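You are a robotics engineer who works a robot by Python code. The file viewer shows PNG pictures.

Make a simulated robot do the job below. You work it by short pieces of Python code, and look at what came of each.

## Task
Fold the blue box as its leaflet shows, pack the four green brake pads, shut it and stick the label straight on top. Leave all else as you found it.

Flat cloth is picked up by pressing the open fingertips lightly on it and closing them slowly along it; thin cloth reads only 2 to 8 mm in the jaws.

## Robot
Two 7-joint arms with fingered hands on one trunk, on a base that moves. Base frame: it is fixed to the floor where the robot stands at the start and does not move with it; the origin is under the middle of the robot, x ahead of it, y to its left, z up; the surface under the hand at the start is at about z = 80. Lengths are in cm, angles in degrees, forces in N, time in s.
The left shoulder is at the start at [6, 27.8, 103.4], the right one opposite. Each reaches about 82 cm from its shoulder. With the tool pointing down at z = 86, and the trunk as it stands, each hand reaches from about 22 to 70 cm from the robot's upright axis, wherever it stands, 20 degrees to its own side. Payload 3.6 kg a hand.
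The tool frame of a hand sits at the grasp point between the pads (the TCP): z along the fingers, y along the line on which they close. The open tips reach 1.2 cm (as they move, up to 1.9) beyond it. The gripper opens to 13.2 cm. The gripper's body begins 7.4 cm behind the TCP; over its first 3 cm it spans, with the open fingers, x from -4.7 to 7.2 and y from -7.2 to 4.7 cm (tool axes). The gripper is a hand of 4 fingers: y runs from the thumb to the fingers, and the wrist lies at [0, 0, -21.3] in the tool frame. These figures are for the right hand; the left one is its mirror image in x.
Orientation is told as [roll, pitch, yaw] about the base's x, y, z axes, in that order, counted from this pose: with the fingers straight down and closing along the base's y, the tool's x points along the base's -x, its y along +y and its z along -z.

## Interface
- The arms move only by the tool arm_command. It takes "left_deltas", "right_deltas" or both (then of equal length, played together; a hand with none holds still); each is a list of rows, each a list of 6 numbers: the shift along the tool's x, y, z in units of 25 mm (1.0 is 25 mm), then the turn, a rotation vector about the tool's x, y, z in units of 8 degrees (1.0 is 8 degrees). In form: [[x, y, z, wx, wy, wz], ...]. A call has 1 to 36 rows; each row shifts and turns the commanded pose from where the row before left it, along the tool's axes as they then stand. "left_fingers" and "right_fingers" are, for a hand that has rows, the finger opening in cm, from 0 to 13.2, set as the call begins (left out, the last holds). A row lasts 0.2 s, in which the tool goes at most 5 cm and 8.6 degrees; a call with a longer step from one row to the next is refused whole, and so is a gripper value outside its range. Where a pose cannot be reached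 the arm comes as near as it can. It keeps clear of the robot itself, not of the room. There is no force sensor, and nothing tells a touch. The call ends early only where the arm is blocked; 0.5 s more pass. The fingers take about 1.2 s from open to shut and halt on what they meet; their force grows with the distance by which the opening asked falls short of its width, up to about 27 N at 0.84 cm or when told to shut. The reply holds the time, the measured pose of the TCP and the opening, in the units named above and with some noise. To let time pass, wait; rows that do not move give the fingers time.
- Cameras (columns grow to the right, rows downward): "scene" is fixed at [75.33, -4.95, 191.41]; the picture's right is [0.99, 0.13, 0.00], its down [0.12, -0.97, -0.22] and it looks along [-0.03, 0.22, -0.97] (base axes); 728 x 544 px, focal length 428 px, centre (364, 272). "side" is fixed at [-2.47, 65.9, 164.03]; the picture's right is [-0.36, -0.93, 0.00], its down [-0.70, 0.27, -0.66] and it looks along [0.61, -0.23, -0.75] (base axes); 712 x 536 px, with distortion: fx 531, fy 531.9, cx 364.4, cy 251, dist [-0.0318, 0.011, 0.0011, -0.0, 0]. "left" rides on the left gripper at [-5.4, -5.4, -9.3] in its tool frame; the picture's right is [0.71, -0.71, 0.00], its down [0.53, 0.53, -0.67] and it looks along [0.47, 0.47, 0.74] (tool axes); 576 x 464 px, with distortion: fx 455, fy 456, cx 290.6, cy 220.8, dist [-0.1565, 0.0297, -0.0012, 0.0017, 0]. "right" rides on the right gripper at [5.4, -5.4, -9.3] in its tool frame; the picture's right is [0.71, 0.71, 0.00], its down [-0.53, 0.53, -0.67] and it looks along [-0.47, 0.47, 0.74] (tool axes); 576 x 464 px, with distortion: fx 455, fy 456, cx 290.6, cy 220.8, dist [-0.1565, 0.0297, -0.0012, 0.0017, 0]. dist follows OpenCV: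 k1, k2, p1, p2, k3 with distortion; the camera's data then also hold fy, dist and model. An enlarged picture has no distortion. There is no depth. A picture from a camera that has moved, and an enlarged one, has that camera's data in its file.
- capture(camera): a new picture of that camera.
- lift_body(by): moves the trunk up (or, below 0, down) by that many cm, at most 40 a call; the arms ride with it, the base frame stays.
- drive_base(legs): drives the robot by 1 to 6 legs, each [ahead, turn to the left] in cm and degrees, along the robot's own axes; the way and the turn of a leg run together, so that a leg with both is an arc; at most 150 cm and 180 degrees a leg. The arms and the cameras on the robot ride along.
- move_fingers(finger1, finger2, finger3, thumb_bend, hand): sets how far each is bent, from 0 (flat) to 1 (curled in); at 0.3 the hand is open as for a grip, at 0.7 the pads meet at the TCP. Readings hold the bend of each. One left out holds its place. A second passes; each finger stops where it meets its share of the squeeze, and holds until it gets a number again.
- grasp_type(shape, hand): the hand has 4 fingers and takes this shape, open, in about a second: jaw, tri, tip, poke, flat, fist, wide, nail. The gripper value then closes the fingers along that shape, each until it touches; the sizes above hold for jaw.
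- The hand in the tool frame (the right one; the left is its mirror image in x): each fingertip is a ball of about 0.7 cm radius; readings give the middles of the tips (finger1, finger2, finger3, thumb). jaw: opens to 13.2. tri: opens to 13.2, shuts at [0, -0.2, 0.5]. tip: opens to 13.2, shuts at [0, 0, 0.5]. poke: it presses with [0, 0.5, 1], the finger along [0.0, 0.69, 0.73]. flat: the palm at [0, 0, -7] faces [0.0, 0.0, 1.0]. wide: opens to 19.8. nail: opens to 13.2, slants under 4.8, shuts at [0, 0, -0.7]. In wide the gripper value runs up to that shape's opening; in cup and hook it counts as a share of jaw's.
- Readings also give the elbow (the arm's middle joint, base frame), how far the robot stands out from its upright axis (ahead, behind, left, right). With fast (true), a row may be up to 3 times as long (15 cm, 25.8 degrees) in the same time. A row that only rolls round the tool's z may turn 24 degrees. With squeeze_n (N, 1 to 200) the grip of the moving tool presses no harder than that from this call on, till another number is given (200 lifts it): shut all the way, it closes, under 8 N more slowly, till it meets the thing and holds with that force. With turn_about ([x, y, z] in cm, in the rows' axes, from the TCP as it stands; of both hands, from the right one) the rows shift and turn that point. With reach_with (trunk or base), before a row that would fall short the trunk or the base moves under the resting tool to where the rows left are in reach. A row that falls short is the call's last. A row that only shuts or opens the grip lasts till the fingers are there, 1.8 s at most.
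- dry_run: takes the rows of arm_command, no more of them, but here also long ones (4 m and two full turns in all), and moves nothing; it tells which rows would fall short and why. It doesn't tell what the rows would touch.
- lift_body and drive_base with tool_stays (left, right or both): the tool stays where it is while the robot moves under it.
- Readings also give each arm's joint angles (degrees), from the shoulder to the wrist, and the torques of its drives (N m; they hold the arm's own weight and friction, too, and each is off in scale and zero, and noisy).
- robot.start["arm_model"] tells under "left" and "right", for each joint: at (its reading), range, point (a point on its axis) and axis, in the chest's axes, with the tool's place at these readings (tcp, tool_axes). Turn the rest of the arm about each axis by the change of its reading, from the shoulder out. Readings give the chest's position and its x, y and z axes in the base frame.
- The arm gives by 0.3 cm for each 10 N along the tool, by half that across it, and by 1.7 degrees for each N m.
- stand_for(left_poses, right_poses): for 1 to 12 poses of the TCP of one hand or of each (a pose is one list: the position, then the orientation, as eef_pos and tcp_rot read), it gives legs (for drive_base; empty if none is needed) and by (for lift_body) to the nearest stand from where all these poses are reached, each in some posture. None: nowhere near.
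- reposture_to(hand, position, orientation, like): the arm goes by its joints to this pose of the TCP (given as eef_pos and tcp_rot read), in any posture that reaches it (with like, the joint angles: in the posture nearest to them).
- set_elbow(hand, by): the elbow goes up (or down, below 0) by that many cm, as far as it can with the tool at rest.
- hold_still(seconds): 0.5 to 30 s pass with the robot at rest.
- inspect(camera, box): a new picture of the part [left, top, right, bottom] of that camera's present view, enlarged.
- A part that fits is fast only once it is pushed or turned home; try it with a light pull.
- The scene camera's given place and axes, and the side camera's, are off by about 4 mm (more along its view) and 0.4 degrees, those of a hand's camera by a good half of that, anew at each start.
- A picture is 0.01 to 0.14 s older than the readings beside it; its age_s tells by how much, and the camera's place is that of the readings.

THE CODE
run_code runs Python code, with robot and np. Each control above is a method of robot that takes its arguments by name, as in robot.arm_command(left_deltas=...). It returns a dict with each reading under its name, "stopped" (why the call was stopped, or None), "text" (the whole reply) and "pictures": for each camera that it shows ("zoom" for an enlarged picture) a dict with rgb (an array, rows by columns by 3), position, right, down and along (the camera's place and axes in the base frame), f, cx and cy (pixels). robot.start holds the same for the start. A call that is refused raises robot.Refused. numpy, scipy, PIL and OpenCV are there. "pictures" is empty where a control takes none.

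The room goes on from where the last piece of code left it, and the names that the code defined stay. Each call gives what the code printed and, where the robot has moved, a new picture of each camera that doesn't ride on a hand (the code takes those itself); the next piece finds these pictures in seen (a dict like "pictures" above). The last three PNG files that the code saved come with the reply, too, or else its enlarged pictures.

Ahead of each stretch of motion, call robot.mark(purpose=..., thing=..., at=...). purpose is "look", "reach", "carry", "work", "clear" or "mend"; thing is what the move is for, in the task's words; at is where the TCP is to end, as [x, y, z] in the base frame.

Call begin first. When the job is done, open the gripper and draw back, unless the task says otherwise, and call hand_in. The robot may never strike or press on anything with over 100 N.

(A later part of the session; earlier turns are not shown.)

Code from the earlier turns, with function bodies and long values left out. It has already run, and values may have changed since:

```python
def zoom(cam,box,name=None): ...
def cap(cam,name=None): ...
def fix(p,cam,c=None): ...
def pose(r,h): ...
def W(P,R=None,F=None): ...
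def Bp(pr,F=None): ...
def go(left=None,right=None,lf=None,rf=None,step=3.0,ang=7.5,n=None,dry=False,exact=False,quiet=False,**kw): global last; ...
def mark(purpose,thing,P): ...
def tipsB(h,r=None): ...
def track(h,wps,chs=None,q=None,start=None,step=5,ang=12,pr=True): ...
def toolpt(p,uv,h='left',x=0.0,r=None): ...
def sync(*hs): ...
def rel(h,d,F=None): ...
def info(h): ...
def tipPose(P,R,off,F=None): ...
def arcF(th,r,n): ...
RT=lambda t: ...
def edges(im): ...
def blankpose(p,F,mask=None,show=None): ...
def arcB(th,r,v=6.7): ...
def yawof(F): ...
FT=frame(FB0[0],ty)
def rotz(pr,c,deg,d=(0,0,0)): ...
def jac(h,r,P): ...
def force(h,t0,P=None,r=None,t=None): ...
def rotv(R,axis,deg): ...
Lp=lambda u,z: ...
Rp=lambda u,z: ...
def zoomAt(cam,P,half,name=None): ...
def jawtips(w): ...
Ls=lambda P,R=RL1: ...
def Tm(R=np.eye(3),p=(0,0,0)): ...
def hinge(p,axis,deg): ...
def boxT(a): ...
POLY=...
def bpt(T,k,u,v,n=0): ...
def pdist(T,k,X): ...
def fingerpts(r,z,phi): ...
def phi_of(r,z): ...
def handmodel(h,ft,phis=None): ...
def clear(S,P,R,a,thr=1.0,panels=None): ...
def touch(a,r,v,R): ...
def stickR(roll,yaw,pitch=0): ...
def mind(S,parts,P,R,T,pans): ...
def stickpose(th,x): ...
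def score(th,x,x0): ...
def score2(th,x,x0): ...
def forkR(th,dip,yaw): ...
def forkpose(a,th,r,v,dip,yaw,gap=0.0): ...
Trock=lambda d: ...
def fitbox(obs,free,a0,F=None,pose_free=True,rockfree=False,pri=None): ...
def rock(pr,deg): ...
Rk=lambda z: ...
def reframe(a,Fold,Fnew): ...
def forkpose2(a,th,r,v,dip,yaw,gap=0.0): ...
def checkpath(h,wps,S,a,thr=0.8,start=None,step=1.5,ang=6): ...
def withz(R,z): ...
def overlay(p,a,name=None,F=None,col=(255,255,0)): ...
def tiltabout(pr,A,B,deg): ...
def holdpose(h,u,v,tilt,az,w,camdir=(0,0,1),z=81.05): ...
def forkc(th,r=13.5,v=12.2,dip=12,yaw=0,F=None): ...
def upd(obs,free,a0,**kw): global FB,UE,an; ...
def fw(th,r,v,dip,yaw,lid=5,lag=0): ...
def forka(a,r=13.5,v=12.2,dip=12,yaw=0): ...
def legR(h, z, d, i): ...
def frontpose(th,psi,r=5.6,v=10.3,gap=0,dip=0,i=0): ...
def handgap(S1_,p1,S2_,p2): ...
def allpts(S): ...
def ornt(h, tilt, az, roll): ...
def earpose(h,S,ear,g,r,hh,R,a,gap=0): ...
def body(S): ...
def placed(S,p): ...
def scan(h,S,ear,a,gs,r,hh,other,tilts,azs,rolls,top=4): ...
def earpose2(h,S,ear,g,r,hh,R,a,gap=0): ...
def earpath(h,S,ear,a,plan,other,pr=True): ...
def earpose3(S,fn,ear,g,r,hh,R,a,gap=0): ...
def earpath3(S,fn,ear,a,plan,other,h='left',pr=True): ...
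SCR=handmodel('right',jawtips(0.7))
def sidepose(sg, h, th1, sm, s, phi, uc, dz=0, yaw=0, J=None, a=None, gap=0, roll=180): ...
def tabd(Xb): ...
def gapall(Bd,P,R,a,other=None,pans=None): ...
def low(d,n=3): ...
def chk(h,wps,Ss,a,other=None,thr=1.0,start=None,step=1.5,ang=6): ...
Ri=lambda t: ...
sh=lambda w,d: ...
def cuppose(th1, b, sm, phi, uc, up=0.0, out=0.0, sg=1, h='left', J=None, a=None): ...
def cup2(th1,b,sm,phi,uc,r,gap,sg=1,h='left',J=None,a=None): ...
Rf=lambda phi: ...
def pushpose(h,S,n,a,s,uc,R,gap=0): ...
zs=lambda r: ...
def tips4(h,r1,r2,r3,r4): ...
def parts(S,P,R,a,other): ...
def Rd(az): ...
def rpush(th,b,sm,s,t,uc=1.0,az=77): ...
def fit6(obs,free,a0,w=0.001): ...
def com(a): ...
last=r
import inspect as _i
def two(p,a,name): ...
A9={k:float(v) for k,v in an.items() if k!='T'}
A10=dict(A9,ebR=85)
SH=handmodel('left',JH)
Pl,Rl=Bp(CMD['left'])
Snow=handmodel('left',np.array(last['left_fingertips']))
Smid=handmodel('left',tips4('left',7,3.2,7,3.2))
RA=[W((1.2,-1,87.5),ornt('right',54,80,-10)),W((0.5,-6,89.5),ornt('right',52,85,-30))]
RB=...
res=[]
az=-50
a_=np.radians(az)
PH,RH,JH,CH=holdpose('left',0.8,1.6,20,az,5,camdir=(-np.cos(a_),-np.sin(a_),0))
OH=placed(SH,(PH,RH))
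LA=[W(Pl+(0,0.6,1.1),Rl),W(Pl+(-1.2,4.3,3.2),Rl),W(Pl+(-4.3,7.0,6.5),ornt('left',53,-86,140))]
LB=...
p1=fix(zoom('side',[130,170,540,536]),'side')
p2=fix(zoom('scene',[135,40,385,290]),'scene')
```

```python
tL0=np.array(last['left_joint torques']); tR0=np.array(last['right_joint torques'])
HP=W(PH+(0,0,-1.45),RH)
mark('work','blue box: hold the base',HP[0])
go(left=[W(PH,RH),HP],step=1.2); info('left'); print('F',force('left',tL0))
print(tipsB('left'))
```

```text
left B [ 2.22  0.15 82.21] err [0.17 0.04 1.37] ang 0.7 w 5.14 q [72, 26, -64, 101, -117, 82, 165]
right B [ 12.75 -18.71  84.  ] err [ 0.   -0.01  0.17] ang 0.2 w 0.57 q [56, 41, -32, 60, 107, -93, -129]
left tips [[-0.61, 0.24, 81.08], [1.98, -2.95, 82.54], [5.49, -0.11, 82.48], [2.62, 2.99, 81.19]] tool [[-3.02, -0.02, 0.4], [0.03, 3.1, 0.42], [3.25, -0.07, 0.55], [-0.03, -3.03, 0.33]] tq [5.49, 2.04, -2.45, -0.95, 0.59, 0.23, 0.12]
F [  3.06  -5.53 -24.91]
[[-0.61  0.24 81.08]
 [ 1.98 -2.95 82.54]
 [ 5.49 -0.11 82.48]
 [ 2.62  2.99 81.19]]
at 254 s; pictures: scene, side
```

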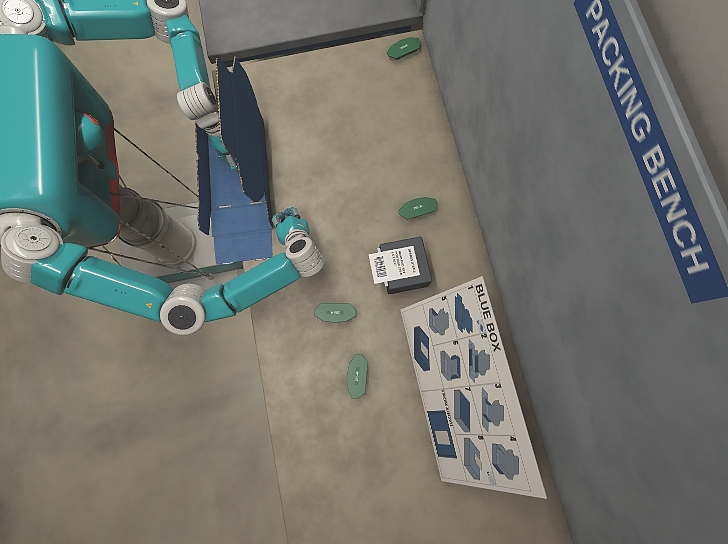

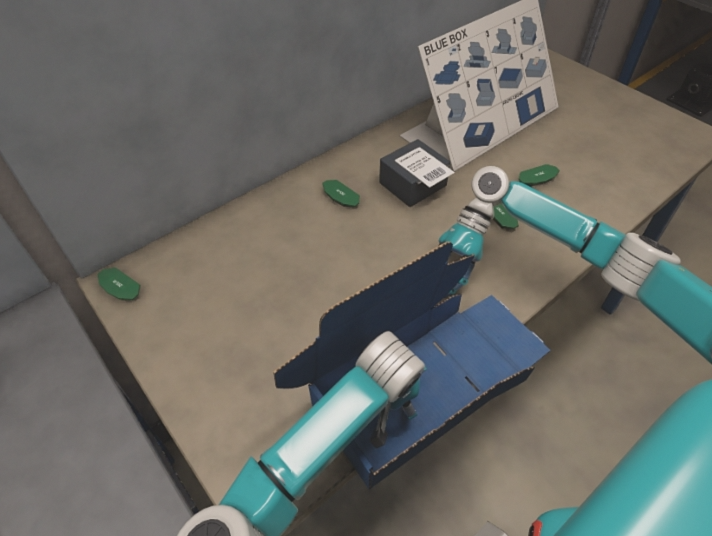

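```python
ro=180
plan=[(30,5.6,3.5,50,100,ro,0),(60,5.6,3.5,50,92,ro,0),(90,5.6,3.5,50,86,ro,0),(125,5.6,3.5,51,80,ro,0),(143,5.6,3.4,52,78,ro,0),(156,5.6,3.3,53,76,ro,0)]
EB=earpath('right',SCR,'ebR',A9,plan,OH)
mark('work','blue box: back right ear',EB[-1][0])
go(right=EB,step=1.8); info('right'); print('F',force('right',tR0))
Aq=dict(A9,ebR=156)
p1=fix(zoom('side',[330,240,560,420]),'side'); two(p1,Aq,'o1.png')
p2=fix(zoom('scene',[185,150,305,270]),'scene'); two(p2,Aq,'o2.png')
p3=fix(cap('left'),'left'); two(p3,Aq,'o3.png')
```

```text
ebR 30 [  7.36 -18.48  83.98] contact r,h (np.float64(7.0), np.float64(6.0)) [(2.05, 'table'), (2.1, 'sideR'), (2.19, 'brR')]
ebR 60 [  4.22 -16.81  84.07] contact r,h (np.float64(6.3), np.float64(4.4)) [(2.14, 'table'), (2.2, 'sideR'), (2.35, 'wingR')]
ebR 90 [  2.59 -13.92  84.12] contact r,h (np.float64(6.3), np.float64(4.0)) [(1.93, 'inR'), (2.06, 'wingR'), (2.19, 'table')]
ebR 125 [  2.64 -10.65  84.12] contact r,h (np.float64(4.9), np.float64(4.5)) [(1.49, 'wingR'), (1.69, 'inR'), (1.95, 'table')]
ebR 143 [ 3.31 -9.17 83.99] contact r,h (np.float64(4.4), np.float64(5.6)) [(0.96, 'wingR'), (1.32, 'inR'), (1.58, 'table')]
ebR 156 [ 4.   -8.26 83.86] contact r,h (np.float64(4.5), np.float64(5.5)) [(0.57, 'wingR'), (0.95, 'inR'), (1.05, 'lid')]
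left B [ 2.23  0.06 82.35] err [ 0.18 -0.05  1.51] ang 0.8 w 4.97 q [72, 26, -63, 101, -117, 82, 165]
right B [ 3.94 -8.26 83.84] err [-0.05 -0.01 -0.02] ang 0.4 w 0.63 q [36, 47, -34, 114, 77, -56, -66]
right tips [[3.24, -8.1, 82.97], [3.48, -7.2, 84.02], [4.83, -7.58, 84.13], [4.53, -8.46, 83.01]] tool [[1.01, 0.02, 0.52], [0.0, 0.99, 0.63], [-1.03, 0.04, 0.53], [0.06, -0.93, 0.46]] tq [9.55, 4.65, 4.64, 4.03, 0.16, 0.57, -0.03]
F [ 3.85  4.6  -3.28]
at 257 s; pictures: scene, side, o1.png, o2.png, o3.png
```

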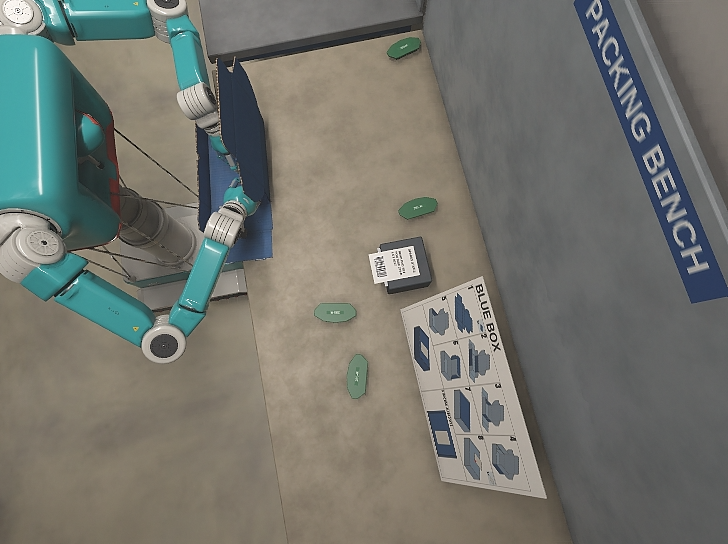

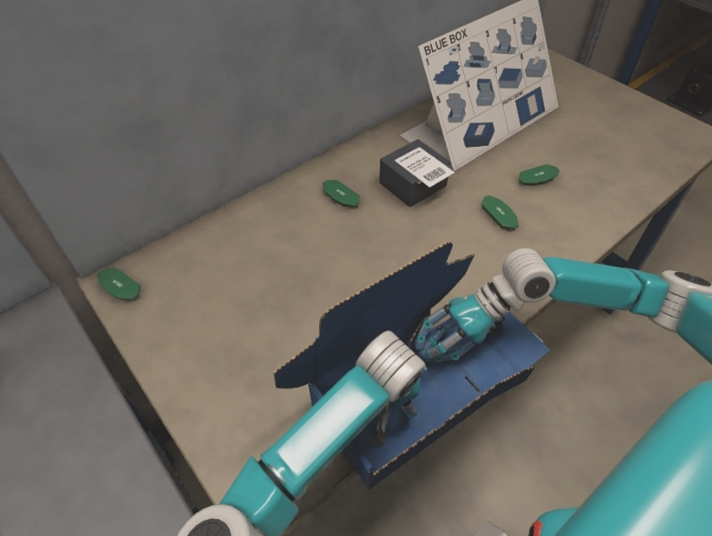

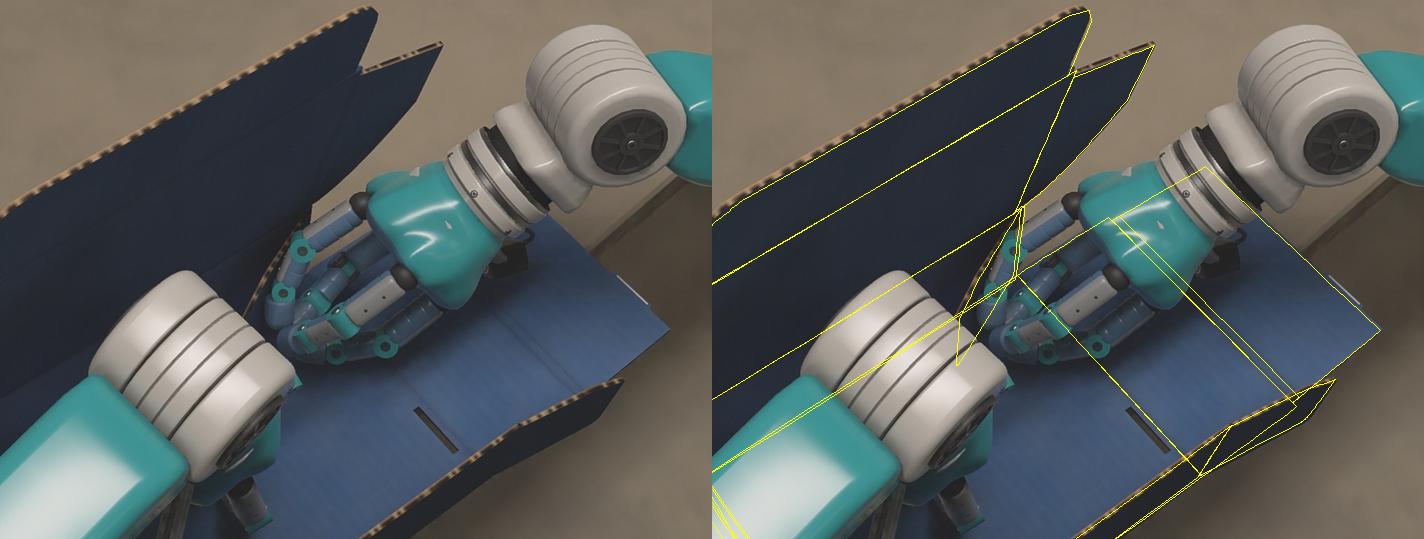

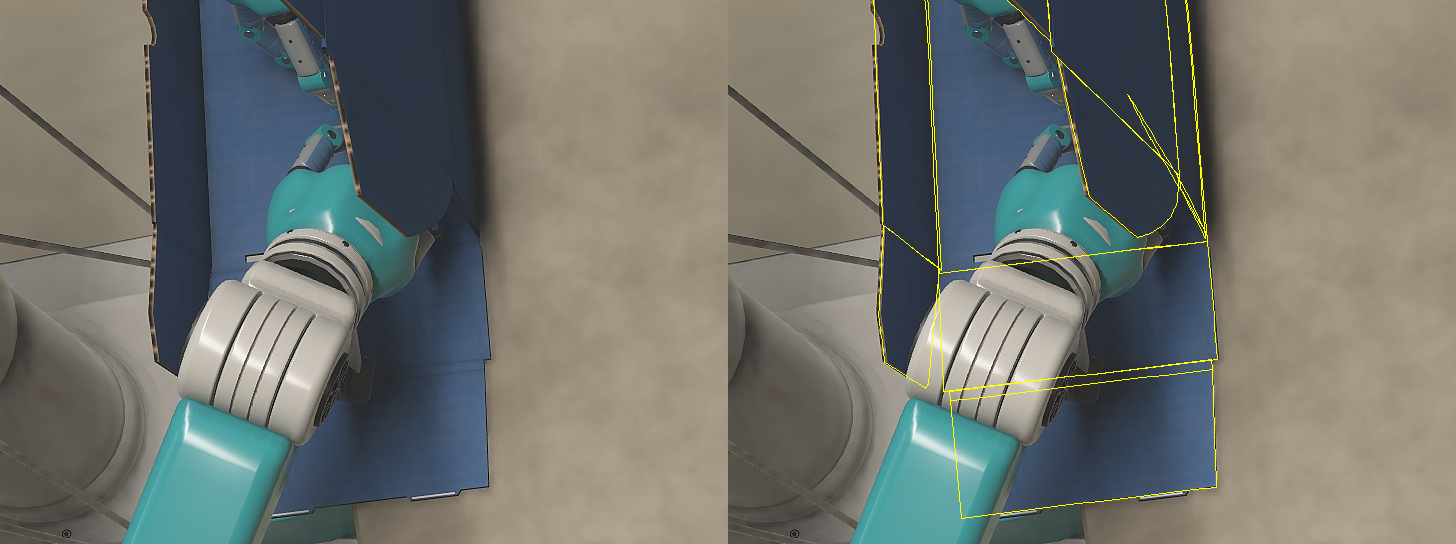

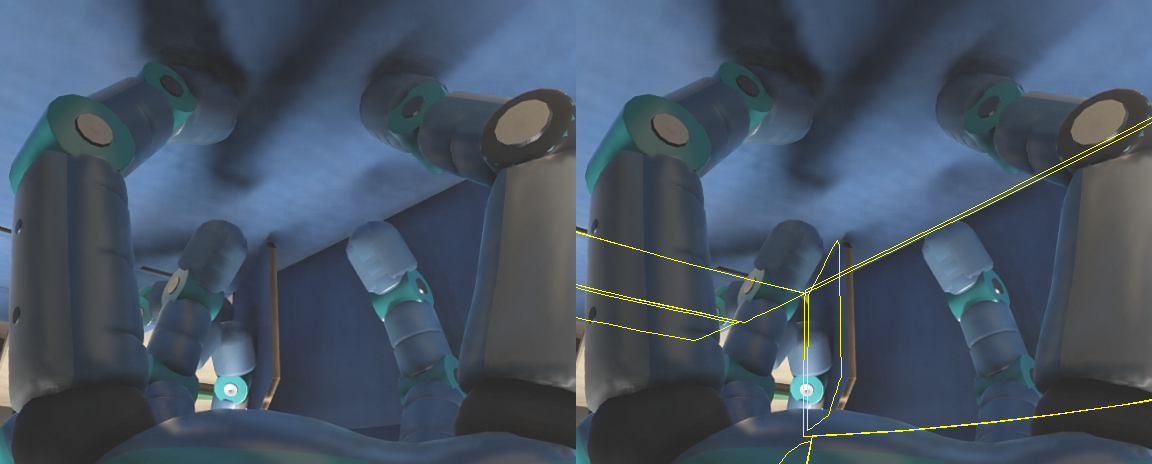

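```python
SHR=np.array([-35.3,-29.1,107.9])
def wd(P,R,s=SHR): return round(float(np.linalg.norm(P-21.3*R[:,2]-s)),1)
for t in (35,45,55):
  for az in (90,100,110,120):
    for r_ in (5.8,6.6):
        R=ornt('right',t,az,180); P,a2,c=earpose2('right',SCR,'efR',-8,r_,4.0,R,A10,0.8)
        print(t,az,r_,P,tuple(float(x) for x in c),wd(P,R))
```

```text
35 90 5.8 [-13.36 -17.62  84.06] (5.3, 7.4) 22.9
35 90 6.6 [-13.33 -18.44  84.06] (6.1, 7.4) 22.9
35 100 5.8 [-14.1  -17.51  83.98] (8.8, 5.1) 24.2
35 100 6.6 [-13.42 -18.41  84.04] (8.8, 4.6) 24.9
35 110 5.8 [-15.17 -17.34  83.87] (8.7, 5.8) 25.2
35 110 6.6 [-14.47 -18.24  83.94] (8.9, 5.1) 25.8
35 120 5.8 [-16.04 -17.19  83.79] (8.2, 6.3) 26.3
35 120 6.6 [-15.7  -18.04  83.82] (8.7, 5.8) 26.6
45 90 5.8 [-13.35 -17.69  84.  ] (5.9, 7.4) 23.9
45 90 6.6 [-13.26 -18.51  84.01] (6.6, 6.9) 24.2
45 100 5.8 [-13.89 -17.6   83.94] (9.0, 4.4) 25.8
45 100 6.6 [-13.3  -18.49  84.  ] (6.3, 7.4) 26.5
45 110 5.8 [-15.05 -17.42  83.83] (8.6, 4.5) 27.1
45 110 6.6 [-14.25 -18.33  83.9 ] (9.1, 4.3) 27.9
45 120 5.8 [-16.15 -17.23  83.72] (8.9, 5.8) 28.2
45 120 6.6 [-15.54 -18.12  83.77] (8.6, 4.5) 28.8
55 90 5.8 [-13.35 -17.75  83.93] (6.5, 7.2) 25.6
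55 90 6.6 [-13.26 -18.57  83.94] (7.1, 6.8) 25.9
55 100 5.8 [-13.79 -17.67  83.88] (8.6, 3.6) 27.8
55 100 6.6 [-13.38 -18.54  83.92] (6.9, 7.2) 28.4
55 110 5.8 [-14.92 -17.48  83.77] (8.7, 3.7) 29.3
55 110 6.6 [-14.11 -18.41  83.85] (8.8, 3.5) 30.2
55 120 5.8 [-16.   -17.29  83.66] (8.7, 4.4) 30.7
55 120 6.6 [-15.42 -18.18  83.72] (8.7, 3.6) 31.3
at 257 s; pictures: none, as the robot has not moved
```

```python
A10=dict(A9,ebR=86)
plan=[(-8,6.3,4.0,52,100,180,0.8),(25,5.8,3.8,46,98,180,0),(58,5.6,3.6,36,92,180,0),(90,5.2,3.8,27,86,180,0),(125,5.2,4.0,21,84,180,0),(143,5.5,3.8,20,86,180,0),(157,5.7,3.6,20,88,180,0)]
EF=earpath('right',SCR,'efR',A10,plan,OH); print([wd(*Bp(w)) for w in EF])
RO=[EB[3],sh(EB[2],(-0.3,-1.0,0.3)),W((-1.5,-21,86.5),ornt('right',52,92,180)),W((-8,-24.0,86),ornt('right',52,98,180)),W((-12.8,-22.5,84.6),ornt('right',52,101,180))]
print([wd(*Bp(w)) for w in RO])
chk('right',RO[2:]+EF[:1],[SCR],A10,OH,thr=1.0,start=RO[1])
track('right',RO+EF)
go(right=RO+EF,dry=True);
```

```text
efR -8 [-13.47 -18.21  83.94] contact r,h (np.float64(8.7), np.float64(3.7)) [(3.57, 'sideR'), (3.59, 'inR'), (3.7, 'brR')]
efR 25 [ -8.52 -18.98  84.25] contact r,h (np.float64(6.5), np.float64(6.2)) [(2.4, 'sideR'), (2.46, 'brR'), (2.59, 'inR')]
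efR 58 [ -4.93 -17.4   84.45] contact r,h (np.float64(7.1), np.float64(6.0)) [(2.64, 'sideR'), (3.15, 'brR'), (3.37, 'inR')]
efR 90 [ -3.3  -14.2   84.85] contact r,h (np.float64(3.9), np.float64(5.9)) [(1.45, 'ebR'), (2.55, 'front'), (3.1, 'sideR')]
efR 125 [ -2.66 -11.67  85.14] contact r,h (np.float64(4.6), np.float64(7.1)) [(1.2, 'ebR'), (3.14, 'front'), (3.43, 'base')]
efR 143 [-2.84 -9.72 84.92] contact r,h (np.float64(5.5), np.float64(6.9)) [(0.63, 'ebR'), (2.27, 'front'), (3.22, 'base')]
efR 157 [-3.59 -8.22 84.65] contact r,h (np.float64(6.1), np.float64(6.7)) [(1.18, 'ebR'), (1.47, 'front'), (2.05, 'hand')]
[27.6, 30.7, 31.4, 32.0, 33.5, 34.3, 34.4]
[36.6, 37.8, 36.4, 33.0, 29.4]
  15 / 17 [-13.25 -19.6   84.15] [(0.97, 'efR'), (3.69, 'inR')]
  16 / 17 [-13.47 -18.21  83.94] [(0.84, 'efR'), (3.57, 'sideR')]
right worst (0.84, 'efR')
right [  2.64 -10.65  84.12] q [ 35.  50. -33. 115.  83. -58. -72.] err 0.0 elbow [-18. -49.  91.] wrist [ -0. -27.  98.]
right [  2.29 -14.92  84.42] q [ 33.  54. -28. 112.  94. -64. -85.] err 0.0 elbow [-19. -51.  92.] wrist [  1. -31.  98.]
right [ -1.5 -21.   86.5] q [ 23.  62. -17. 115. 108. -69. -98.] err 0.0 elbow [-24. -55.  94.] wrist [ -1. -38. 100.]
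right [ -8. -24.  86.] q [  10.   67.   -9.  123.  114.  -71. -106.] err 0.0 elbow [-29. -57.  95.] wrist [ -6. -41.  99.]
right [-12.8 -22.5  84.6] q [   4.   68.   -9.  131.  111.  -69. -106.] err 0.0 elbow [-31. -58.  95.] wrist [-10. -39.  98.]
right [-13.47 -18.21  83.94] q [  9.  63. -16. 135. 102. -66. -96.] err 0.0 elbow [-29. -56.  93.] wrist [-11. -35.  97.]
right [ -8.52 -18.98  84.25] q [ 19.  63. -19. 128. 100. -70. -91.] err 0.0 elbow [-25. -55.  93.] wrist [ -6. -34.  99.]
right [ -4.93 -17.4   84.45] q [ 31.  59. -26. 127.  89. -76. -75.] err 0.0 elbow [-20. -53.  94.] wrist [ -5. -30. 102.]
right [ -3.3  -14.2   84.85] q [ 43.  52. -34. 126.  79. -85. -58.] err 0.0 elbow [-15. -49.  94.] wrist [ -4. -24. 104.]
right [ -2.66 -11.67  85.14] q [ 51.  46. -40. 123.  76. -91. -50.] err 0.0 elbow [-12. -45.  95.] wrist [ -3. -19. 105.]
right [-2.84 -9.72 84.92] q [ 53.  43. -42. 122.  75. -92. -50.] err 0.0 elbow [-11. -43.  95.] wrist [ -3. -17. 105.]
right [-3.59 -8.22 84.65] q [ 54.  41. -44. 121.  74. -92. -50.] err 0.0 elbow [-10. -42.  95.] wrist [ -4. -16. 105.]
18 rows; every row is in reach
right fingertips at the last pose, as now bent (base frame): [[30.3, 36.5, 83.9], [30.0, 37.8, 84.3], [31.4, 38.1, 84.4], [31.7, 36.8, 83.9]]
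at 257 s; pictures: scene, side
```

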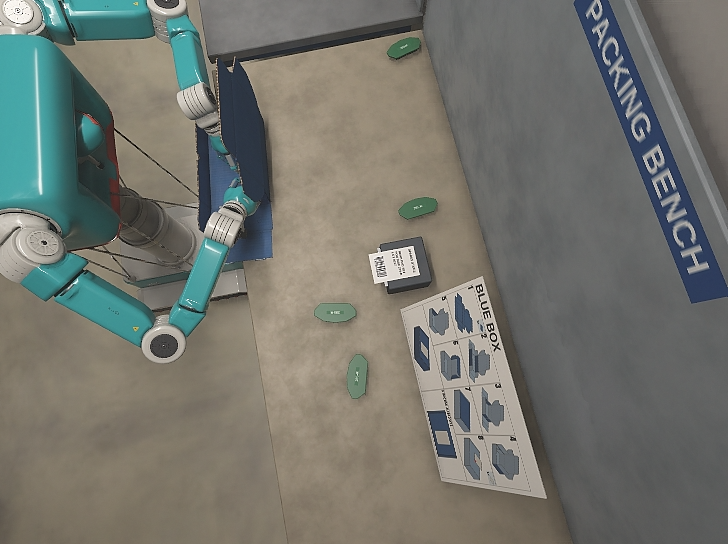

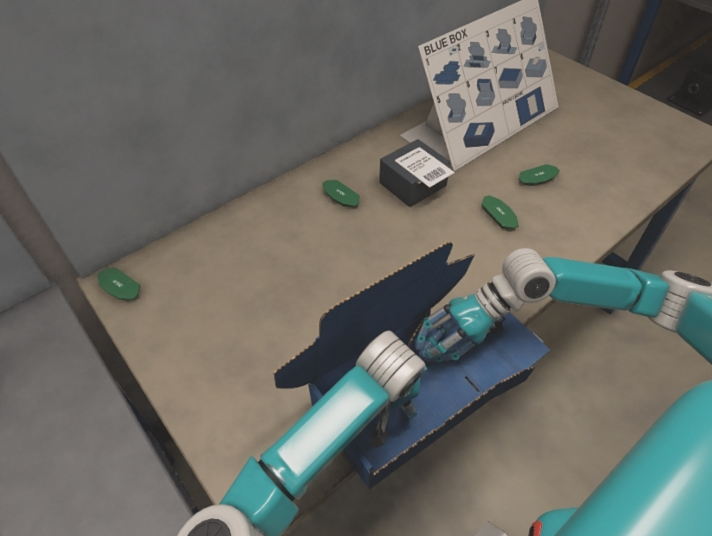

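```python
mark('reach','blue box: front right ear',EF[0][0])
go(right=RO+EF[:1],step=2.6); tR0=np.array(last['right_joint torques'])
p1=fix(zoom('side',[390,260,570,420]),'side'); two(p1,A10,'o1.png')
p2=fix(zoom('scene',[175,150,305,270]),'scene'); two(p2,A10,'o2.png')
```

```text
left B [ 2.24  0.04 82.4 ] err [ 0.19 -0.07  1.56] ang 0.5 w 4.9 q [72, 26, -63, 101, -117, 82, 166]
right B [-13.47 -18.53  83.82] err [-0.01 -0.32 -0.12] ang 0.5 w 0.62 q [10, 68, -19, 135, 104, -61, -98]
at 260 s; pictures: scene, side, o1.png, o2.png
```

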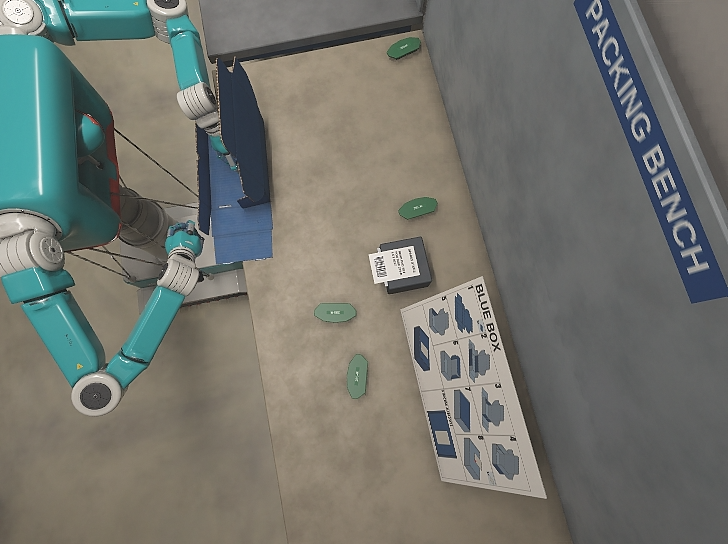

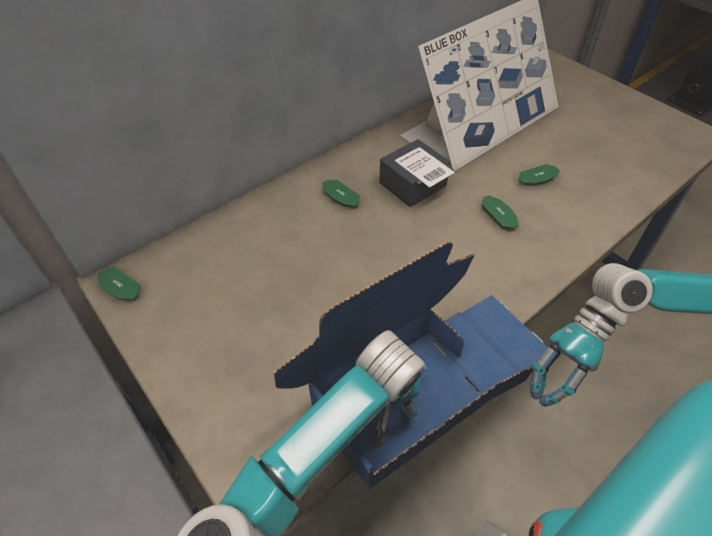

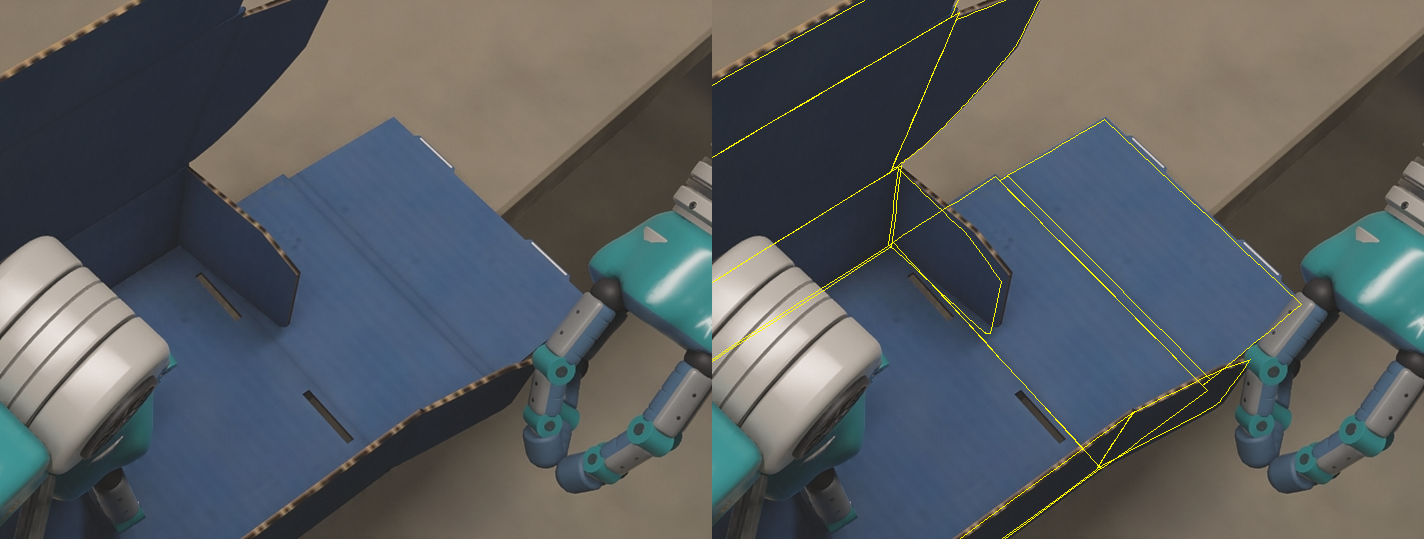

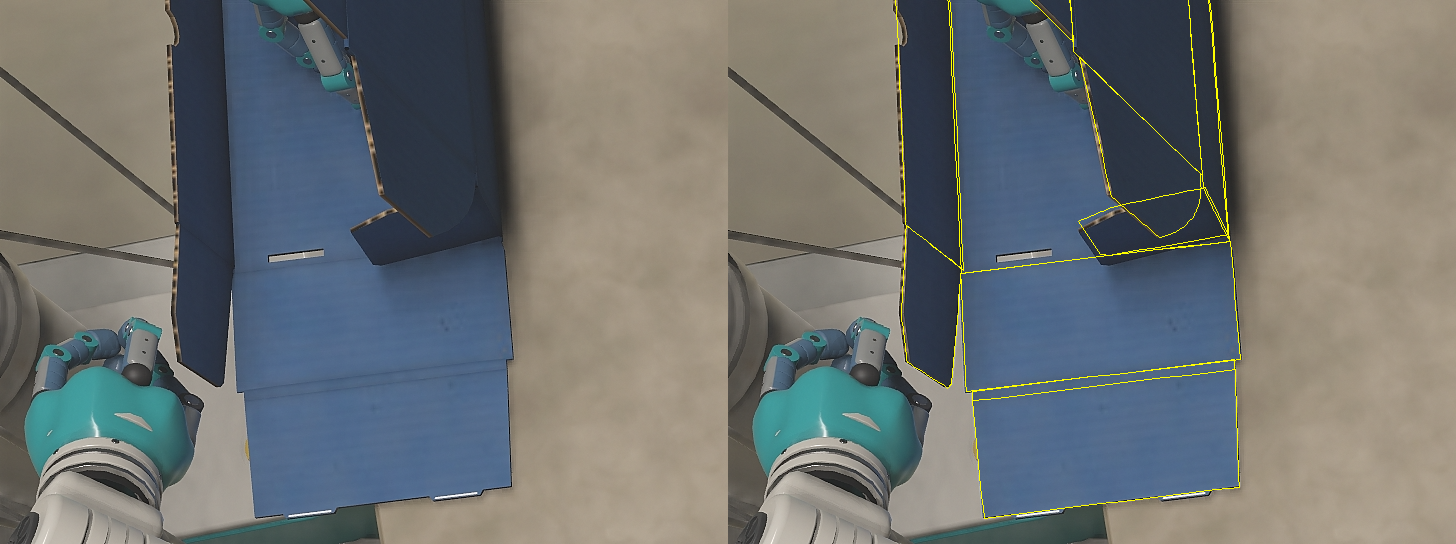

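```python
A10['ebR']=81
mark('work','blue box: front right ear',EF[-1][0])
go(right=EF[1:],step=1.8); info('right'); print('F',force('right',tR0))
Aq=dict(A10,efR=157)
p1=fix(zoom('side',[370,280,550,440]),'side'); two(p1,Aq,'o1.png')
p2=fix(zoom('scene',[175,130,305,250]),'scene'); two(p2,Aq,'o2.png')
p3=fix(cap('right'),'right'); two(p3,Aq,'o3.png')
```

```text
left B [ 2.26  0.03 82.37] err [ 0.21 -0.08  1.53] ang 0.4 w 5.03 q [72, 26, -63, 101, -117, 82, 165]
right B [-3.57 -8.27 84.69] err [ 0.02 -0.05  0.04] ang 0.2 w 0.63 q [58, 44, -48, 122, 76, -88, -49]
right tips [[-4.31, -8.72, 83.96], [-4.18, -7.5, 84.38], [-2.83, -7.4, 84.48], [-2.97, -8.79, 84.02]] tool [[1.01, 0.02, 0.52], [0.03, 0.87, 0.55], [-1.04, 0.04, 0.5], [0.06, -0.93, 0.46]] tq [9.67, 3.43, 3.9, 3.29, 0.25, 0.23, -0.14]
F [ 0.99 -1.66  5.5 ]
at 263 s; pictures: scene, side, o1.png, o2.png, o3.png
```

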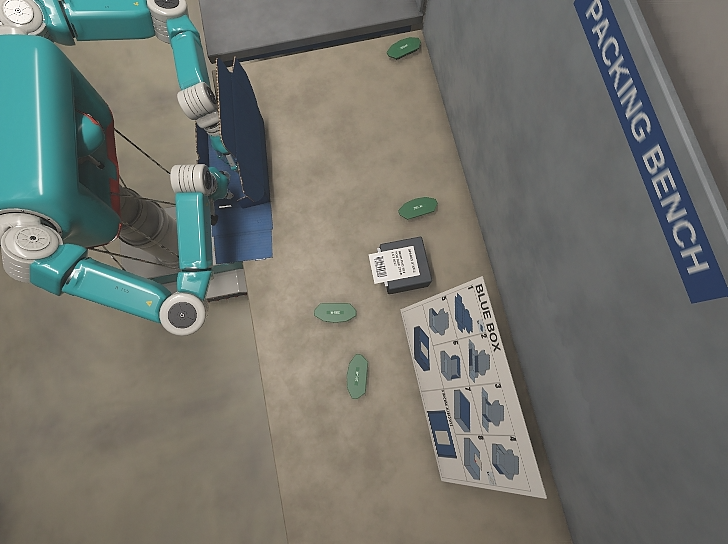

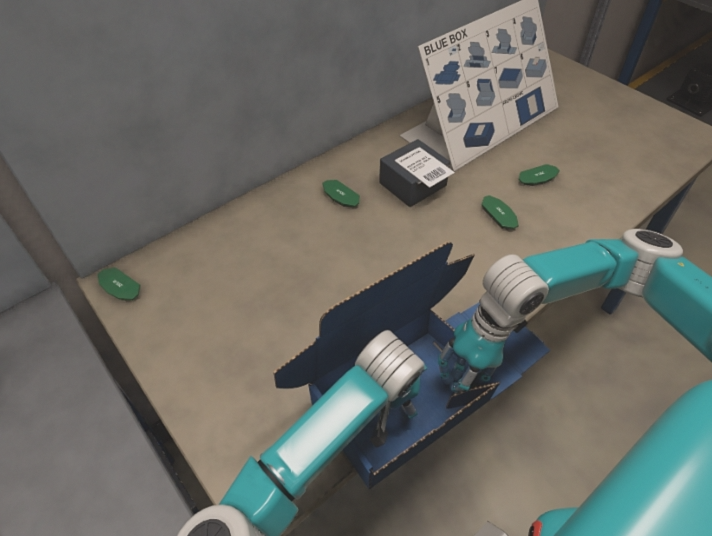

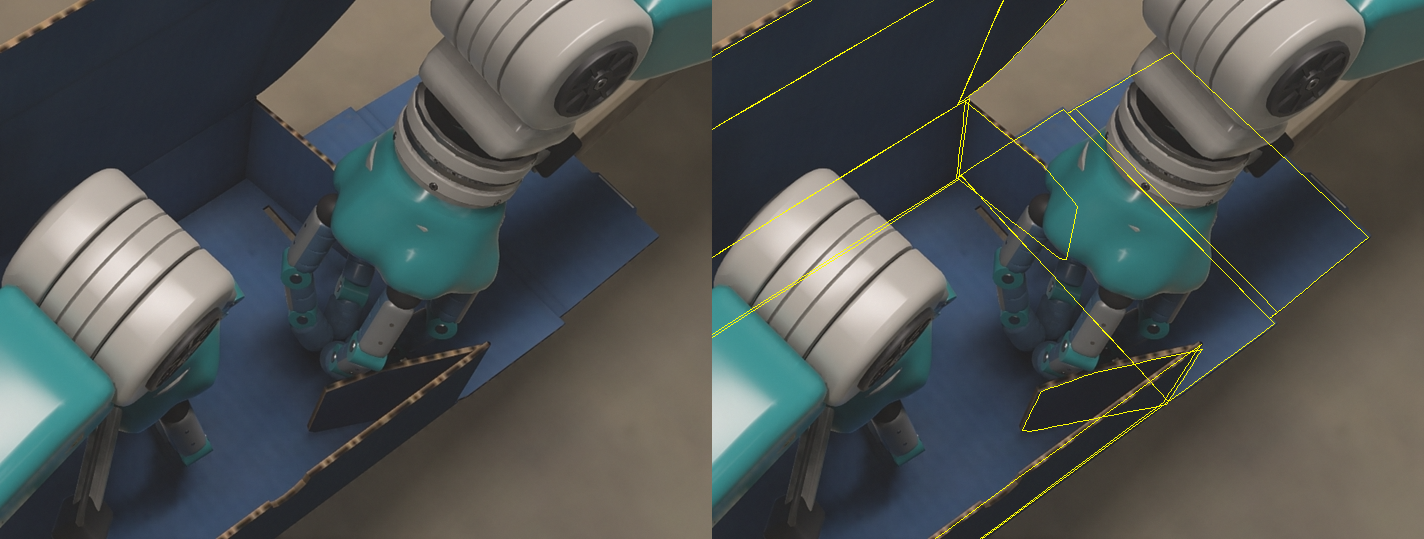

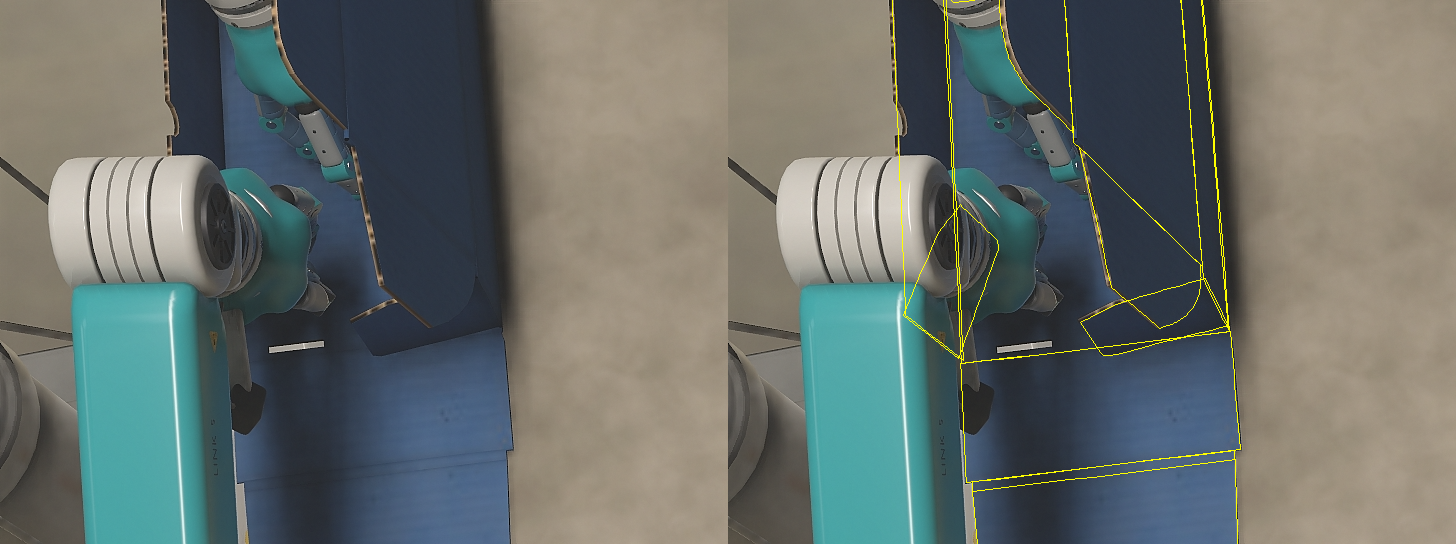

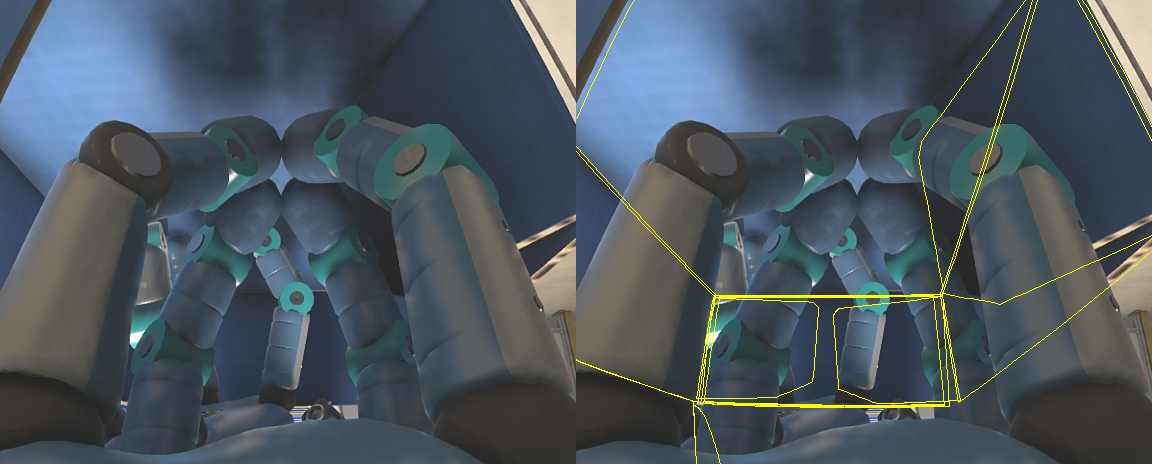

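```python
def ispose(x): return isinstance(x,tuple) and len(x)==2 and getattr(x[1],'shape',None)==(3,3)
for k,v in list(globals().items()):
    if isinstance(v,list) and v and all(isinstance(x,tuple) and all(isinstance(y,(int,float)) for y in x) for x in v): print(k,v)
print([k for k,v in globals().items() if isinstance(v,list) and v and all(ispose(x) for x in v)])
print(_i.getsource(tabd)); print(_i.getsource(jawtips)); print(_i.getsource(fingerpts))
```

```text
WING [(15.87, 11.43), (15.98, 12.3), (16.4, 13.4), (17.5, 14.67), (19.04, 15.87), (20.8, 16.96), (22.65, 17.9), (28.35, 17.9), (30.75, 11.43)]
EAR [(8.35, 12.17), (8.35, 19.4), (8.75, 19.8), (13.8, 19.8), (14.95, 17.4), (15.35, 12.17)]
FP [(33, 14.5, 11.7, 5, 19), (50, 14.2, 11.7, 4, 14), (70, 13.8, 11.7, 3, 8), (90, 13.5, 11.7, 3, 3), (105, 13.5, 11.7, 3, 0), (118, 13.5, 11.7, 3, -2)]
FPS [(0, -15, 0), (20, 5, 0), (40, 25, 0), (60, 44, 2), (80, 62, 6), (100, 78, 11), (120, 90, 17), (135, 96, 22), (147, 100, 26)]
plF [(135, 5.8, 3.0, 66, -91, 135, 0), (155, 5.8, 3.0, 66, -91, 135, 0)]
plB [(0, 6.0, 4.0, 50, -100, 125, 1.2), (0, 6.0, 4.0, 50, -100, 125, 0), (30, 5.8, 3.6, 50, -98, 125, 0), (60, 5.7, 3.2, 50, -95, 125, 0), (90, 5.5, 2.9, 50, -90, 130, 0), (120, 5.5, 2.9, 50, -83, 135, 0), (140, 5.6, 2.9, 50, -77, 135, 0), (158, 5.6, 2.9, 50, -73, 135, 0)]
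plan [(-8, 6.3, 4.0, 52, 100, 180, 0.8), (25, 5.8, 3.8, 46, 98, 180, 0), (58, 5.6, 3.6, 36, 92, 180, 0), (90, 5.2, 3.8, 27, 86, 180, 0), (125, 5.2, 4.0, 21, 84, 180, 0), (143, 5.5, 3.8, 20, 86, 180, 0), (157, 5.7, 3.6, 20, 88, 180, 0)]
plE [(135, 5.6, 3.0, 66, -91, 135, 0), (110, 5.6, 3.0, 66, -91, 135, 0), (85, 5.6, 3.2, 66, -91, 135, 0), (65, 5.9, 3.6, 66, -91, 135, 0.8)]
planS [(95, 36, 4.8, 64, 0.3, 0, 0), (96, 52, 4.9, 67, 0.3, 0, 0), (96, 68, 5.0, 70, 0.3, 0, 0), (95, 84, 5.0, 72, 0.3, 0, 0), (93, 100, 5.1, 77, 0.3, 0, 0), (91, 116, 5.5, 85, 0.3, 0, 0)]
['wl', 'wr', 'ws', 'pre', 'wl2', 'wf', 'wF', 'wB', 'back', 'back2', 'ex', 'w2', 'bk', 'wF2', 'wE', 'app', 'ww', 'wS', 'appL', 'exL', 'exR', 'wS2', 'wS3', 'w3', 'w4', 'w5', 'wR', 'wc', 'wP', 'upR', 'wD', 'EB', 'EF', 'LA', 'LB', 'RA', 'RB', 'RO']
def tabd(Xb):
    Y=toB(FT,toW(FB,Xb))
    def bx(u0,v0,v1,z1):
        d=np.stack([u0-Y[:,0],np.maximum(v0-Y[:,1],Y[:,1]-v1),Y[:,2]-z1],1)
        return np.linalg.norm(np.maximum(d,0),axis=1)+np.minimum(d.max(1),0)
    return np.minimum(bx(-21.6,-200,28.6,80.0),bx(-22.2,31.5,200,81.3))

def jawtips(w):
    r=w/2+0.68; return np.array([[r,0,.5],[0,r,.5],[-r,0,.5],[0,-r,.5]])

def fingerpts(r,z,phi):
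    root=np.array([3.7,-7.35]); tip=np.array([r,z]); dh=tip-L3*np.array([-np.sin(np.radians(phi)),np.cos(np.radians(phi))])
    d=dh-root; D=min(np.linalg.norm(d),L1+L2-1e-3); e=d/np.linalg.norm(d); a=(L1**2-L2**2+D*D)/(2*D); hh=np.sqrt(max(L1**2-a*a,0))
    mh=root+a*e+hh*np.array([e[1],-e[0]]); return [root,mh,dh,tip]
at 263 s; pictures: none, as the robot has not moved
```

```python
for nm in ('ww','wS','wS2','wS3','w3','w4','w5'):
    print(nm)
    for w in globals()[nm]:
        P,R=Bp(w,FT); z=R[:,2]; print('  ',P.round(1),'dip %.0f az %.0f'%(np.degrees(np.arcsin(-z[2])),np.degrees(np.arctan2(z[1],z[0]))))
```

```text
ww
   [-18.   20.3  91. ] dip 31 az -88
   [-10.2  22.2  86.5] dip 40 az -94
   [-5.1 20.4 83.9] dip 40 az -94
   [-5.1 17.2 82.9] dip 40 az -94
wS
   [-28.5  21.4  74.5] dip -3 az -76
   [-28.4  21.4  75.9] dip -3 az -76
   [-28.4  21.8  79.2] dip 5 az -77
   [-28.1  21.4  82.7] dip 15 az -80
   [-27.2  20.2  86.1] dip 27 az -84
   [-24.1  17.6  89.1] dip 42 az -86
   [-20.6  13.6  90.4] dip 55 az -85
   [-18.9  11.2  90. ] dip 61 az -84
   [-18.1   9.4  89. ] dip 67 az -84
   [-17.9   8.1  87.6] dip 75 az -84
   [-17.9   7.2  86.2] dip 84 az -84
wS2
   [-24.6  18.   89. ] dip 40 az -86
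   [-21.2  15.2  90.9] dip 52 az -85
   [-18.9  11.8  91.4] dip 60 az -84
wS3
   [-18.1   9.5  91.3] dip 64 az -84
   [-18.    8.2  90.6] dip 67 az -84
   [-17.9   7.3  89.6] dip 70 az -84
   [-17.8   7.   88.4] dip 72 az -84
   [-17.8   7.   87.4] dip 77 az -84
   [-17.8   7.2  86.4] dip 85 az -84
w3
   [-17.9   7.6  86. ] dip 85 az -84
w4
   [-17.9   7.5  88.3] dip 75 az -84
   [-18.1   9.9  90.6] dip 70 az -84
w5
   [-18.1   9.2  89.4] dip 72 az -84
   [-18.    8.8  88.3] dip 75 az -84
   [-18.    8.3  87.1] dip 80 az -84
   [-18.    8.2  86. ] dip 84 az -84
at 263 s; pictures: none, as the robot has not moved
```

```python
A11=dict(A9,ebR=82,efR=82)
JF=jawtips(5); SF=handmodel('right',JF); FF=np.vstack([SF[k] for k in('f1','f2','f3','th')])
def forkpose(th1,sm,s,phi,uc,yaw,gap=0,a=None,J=None,F=None):
    J=JF if J is None else J; F=FF if F is None else F
    P,R,a=sidepose(-1,'right',th1,sm,s,phi,uc,0,yaw,J=J,a=a or A11); T=boxT(a); n=bpt(T,'inR',0,-24,-1)-bpt(T,'inR',0,-24,0); P=P+3*n
    for _ in range(30):
        e=(pdist(T,'inR',F[:,:3]@R.T+P)-F[:,3]).min()-0.12-gap
        if abs(e)<0.01: break
        P=P-n*e
    return P,R,a
OH=placed(handmodel('left',np.array(last['left_fingertips'])),Bp(pose(last,'left')))
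FK=[(0,0,4.8,-5,-5.6,12,1.2),(0,0,4.8,-5,-5.6,12,0),(20,6,4.8,3,-5.4,11,0),(42,12,4.8,14,-4.8,9,0),(58,17,4.8,27,-3.6,6,0),(72,25,4.8,40,-2.2,3,0),(82,38,4.7,52,-1.0,0,0),(84,55,4.3,60,-0.5,0,0),(84,72,3.6,66,-0.3,0,0),(84,88,3.0,70,-0.3,0,0),(85,102,2.7,74,-0.3,0,0),(86,114,2.7,78,-0.3,0,0),(87,130,3.0,82,-0.3,0,0),(87,145,3.8,85,-0.3,0,0)]
wK=[]
for th1,sm,s,phi,uc,yaw,gap in FK:
    P,R,a=forkpose(th1,sm,s,phi,uc,yaw,gap); wK.append(W(P,R)); T=boxT(a); tp=JF@R.T+P
    print(th1,sm,P.round(2),'az %.0f'%np.degrees(np.arctan2(R[1,2],R[0,2])),low(gapall(allpts(SF),P,R,a,OH,[k for k in POLY if k!='inR']),4),'tips in',(pdist(T,'inR',tp)-0.85).round(1),'side',(pdist(T,'sideR',tp)-0.85).round(1),'L',round(float((pdist(T,'inR',OH[:,:3])-OH[:,3]).min()),1),wd(P,R))
```

```text
0 0 [ -5.6  -25.18  74.96] az 78 [(1.53, 'table'), (3.98, 'brR'), (4.47, 'sideR'), (11.49, 'base')] tips in [6.4 1.9 1.9 6.4] side [7.4 4.3 5.1 7.9] L 16.7 46.2
0 0 [ -5.6  -25.18  76.21] az 78 [(1.53, 'table'), (3.35, 'brR'), (3.91, 'sideR'), (11.26, 'base')] tips in [5.1 0.7 0.7 5.1] side [6.4 3.8 4.7 6.9] L 16.7 45.3
20 6 [ -5.4  -25.15  81.57] az 79 [(1.4, 'table'), (3.31, 'brR'), (3.9, 'sideR'), (10.85, 'efR')] tips in [4.2 0.  0.4 4.6] side [5.  3.8 4.6 5.7] L 15.5 39.9
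42 12 [ -4.8  -23.15  86.53] az 81 [(3.24, 'table'), (3.64, 'brR'), (4.08, 'sideR'), (8.48, 'efR')] tips in [ 3.4 -0.   0.6  4. ] side [3.9 4.1 4.6 4.6] L 13.4 34.9
58 17 [ -3.6  -20.49  89.56] az 84 [(3.34, 'brR'), (3.64, 'sideR'), (6.31, 'table'), (6.42, 'efR')] tips in [ 3.  -0.   0.4  3.4] side [3.5 4.4 4.6 4. ] L 11.6 32.6
72 25 [ -2.2  -17.12  91.4 ] az 87 [(2.73, 'brR'), (3.06, 'sideR'), (4.37, 'wingR'), (4.73, 'efR')] tips in [ 2.4 -0.   0.2  2.7] side [2.9 4.5 4.6 3.1] L 9.7 32.7
82 38 [ -1.   -13.92  91.74] az 90 [(1.86, 'brR'), (2.2, 'sideR'), (2.42, 'wingR'), (2.71, 'efR')] tips in [ 1.7 -0.  -0.   1.7] side [2.1 4.4 4.4 2.1] L 7.4 34.4
84 55 [ -0.5  -12.58  91.04] az 90 [(0.98, 'brR'), (1.3, 'sideR'), (1.77, 'wingR'), (1.84, 'efR')] tips in [ 0.9 -0.  -0.   0.9] side [1.2 4.  4.  1.2] L 4.9 35.3
84 72 [ -0.3  -12.27  90.03] az 90 [(0.46, 'brR'), (0.54, 'sideR'), (1.16, 'efR'), (1.45, 'ebR')] tips in [ 0.3 -0.  -0.   0.3] side [0.4 3.3 3.3 0.4] L 3.2 36.0
84 88 [ -0.3  -12.29  89.17] az 90 [(0.22, 'brR'), (0.22, 'sideR'), (0.79, 'efR'), (1.02, 'ebR')] tips in [ 0.4 -0.  -0.   0.4] side [0.1 2.7 2.7 0.1] L 1.5 36.3
85 102 [ -0.3  -12.15  88.54] az 90 [(0.26, 'brR'), (0.26, 'sideR'), (0.66, 'efR'), (0.79, 'ebR')] tips in [ 0.7 -0.  -0.   0.7] side [0.1 2.4 2.4 0.1] L 0.4 36.7
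86 114 [ -0.3  -11.9   88.01] az 90 [(0.24, 'sideR'), (0.35, 'brR'), (0.54, 'efR'), (0.59, 'ebR')] tips in [ 0.8 -0.  -0.   0.8] side [0.1 2.4 2.4 0.1] L 0.9 37.3
87 130 [-0.3 -9.7 89.6] az 90 [(-0.33, 'tuck'), (0.11, 'brR'), (0.64, 'sideR'), (0.87, 'efR')] tips in [-0.   3.1  3.1 -0. ] side [0.5 4.7 4.7 0.5] L 2.3 38.8
87 145 [-0.3  -8.46 88.09] az 90 [(-1.02, 'tuck'), (0.37, 'brR'), (0.82, 'efR'), (0.87, 'hand')] tips in [-0.   3.8  3.8 -0. ] side [1.2 5.7 5.7 1.2] L 3.8 39.7
at 263 s; pictures: none, as the robot has not moved
```

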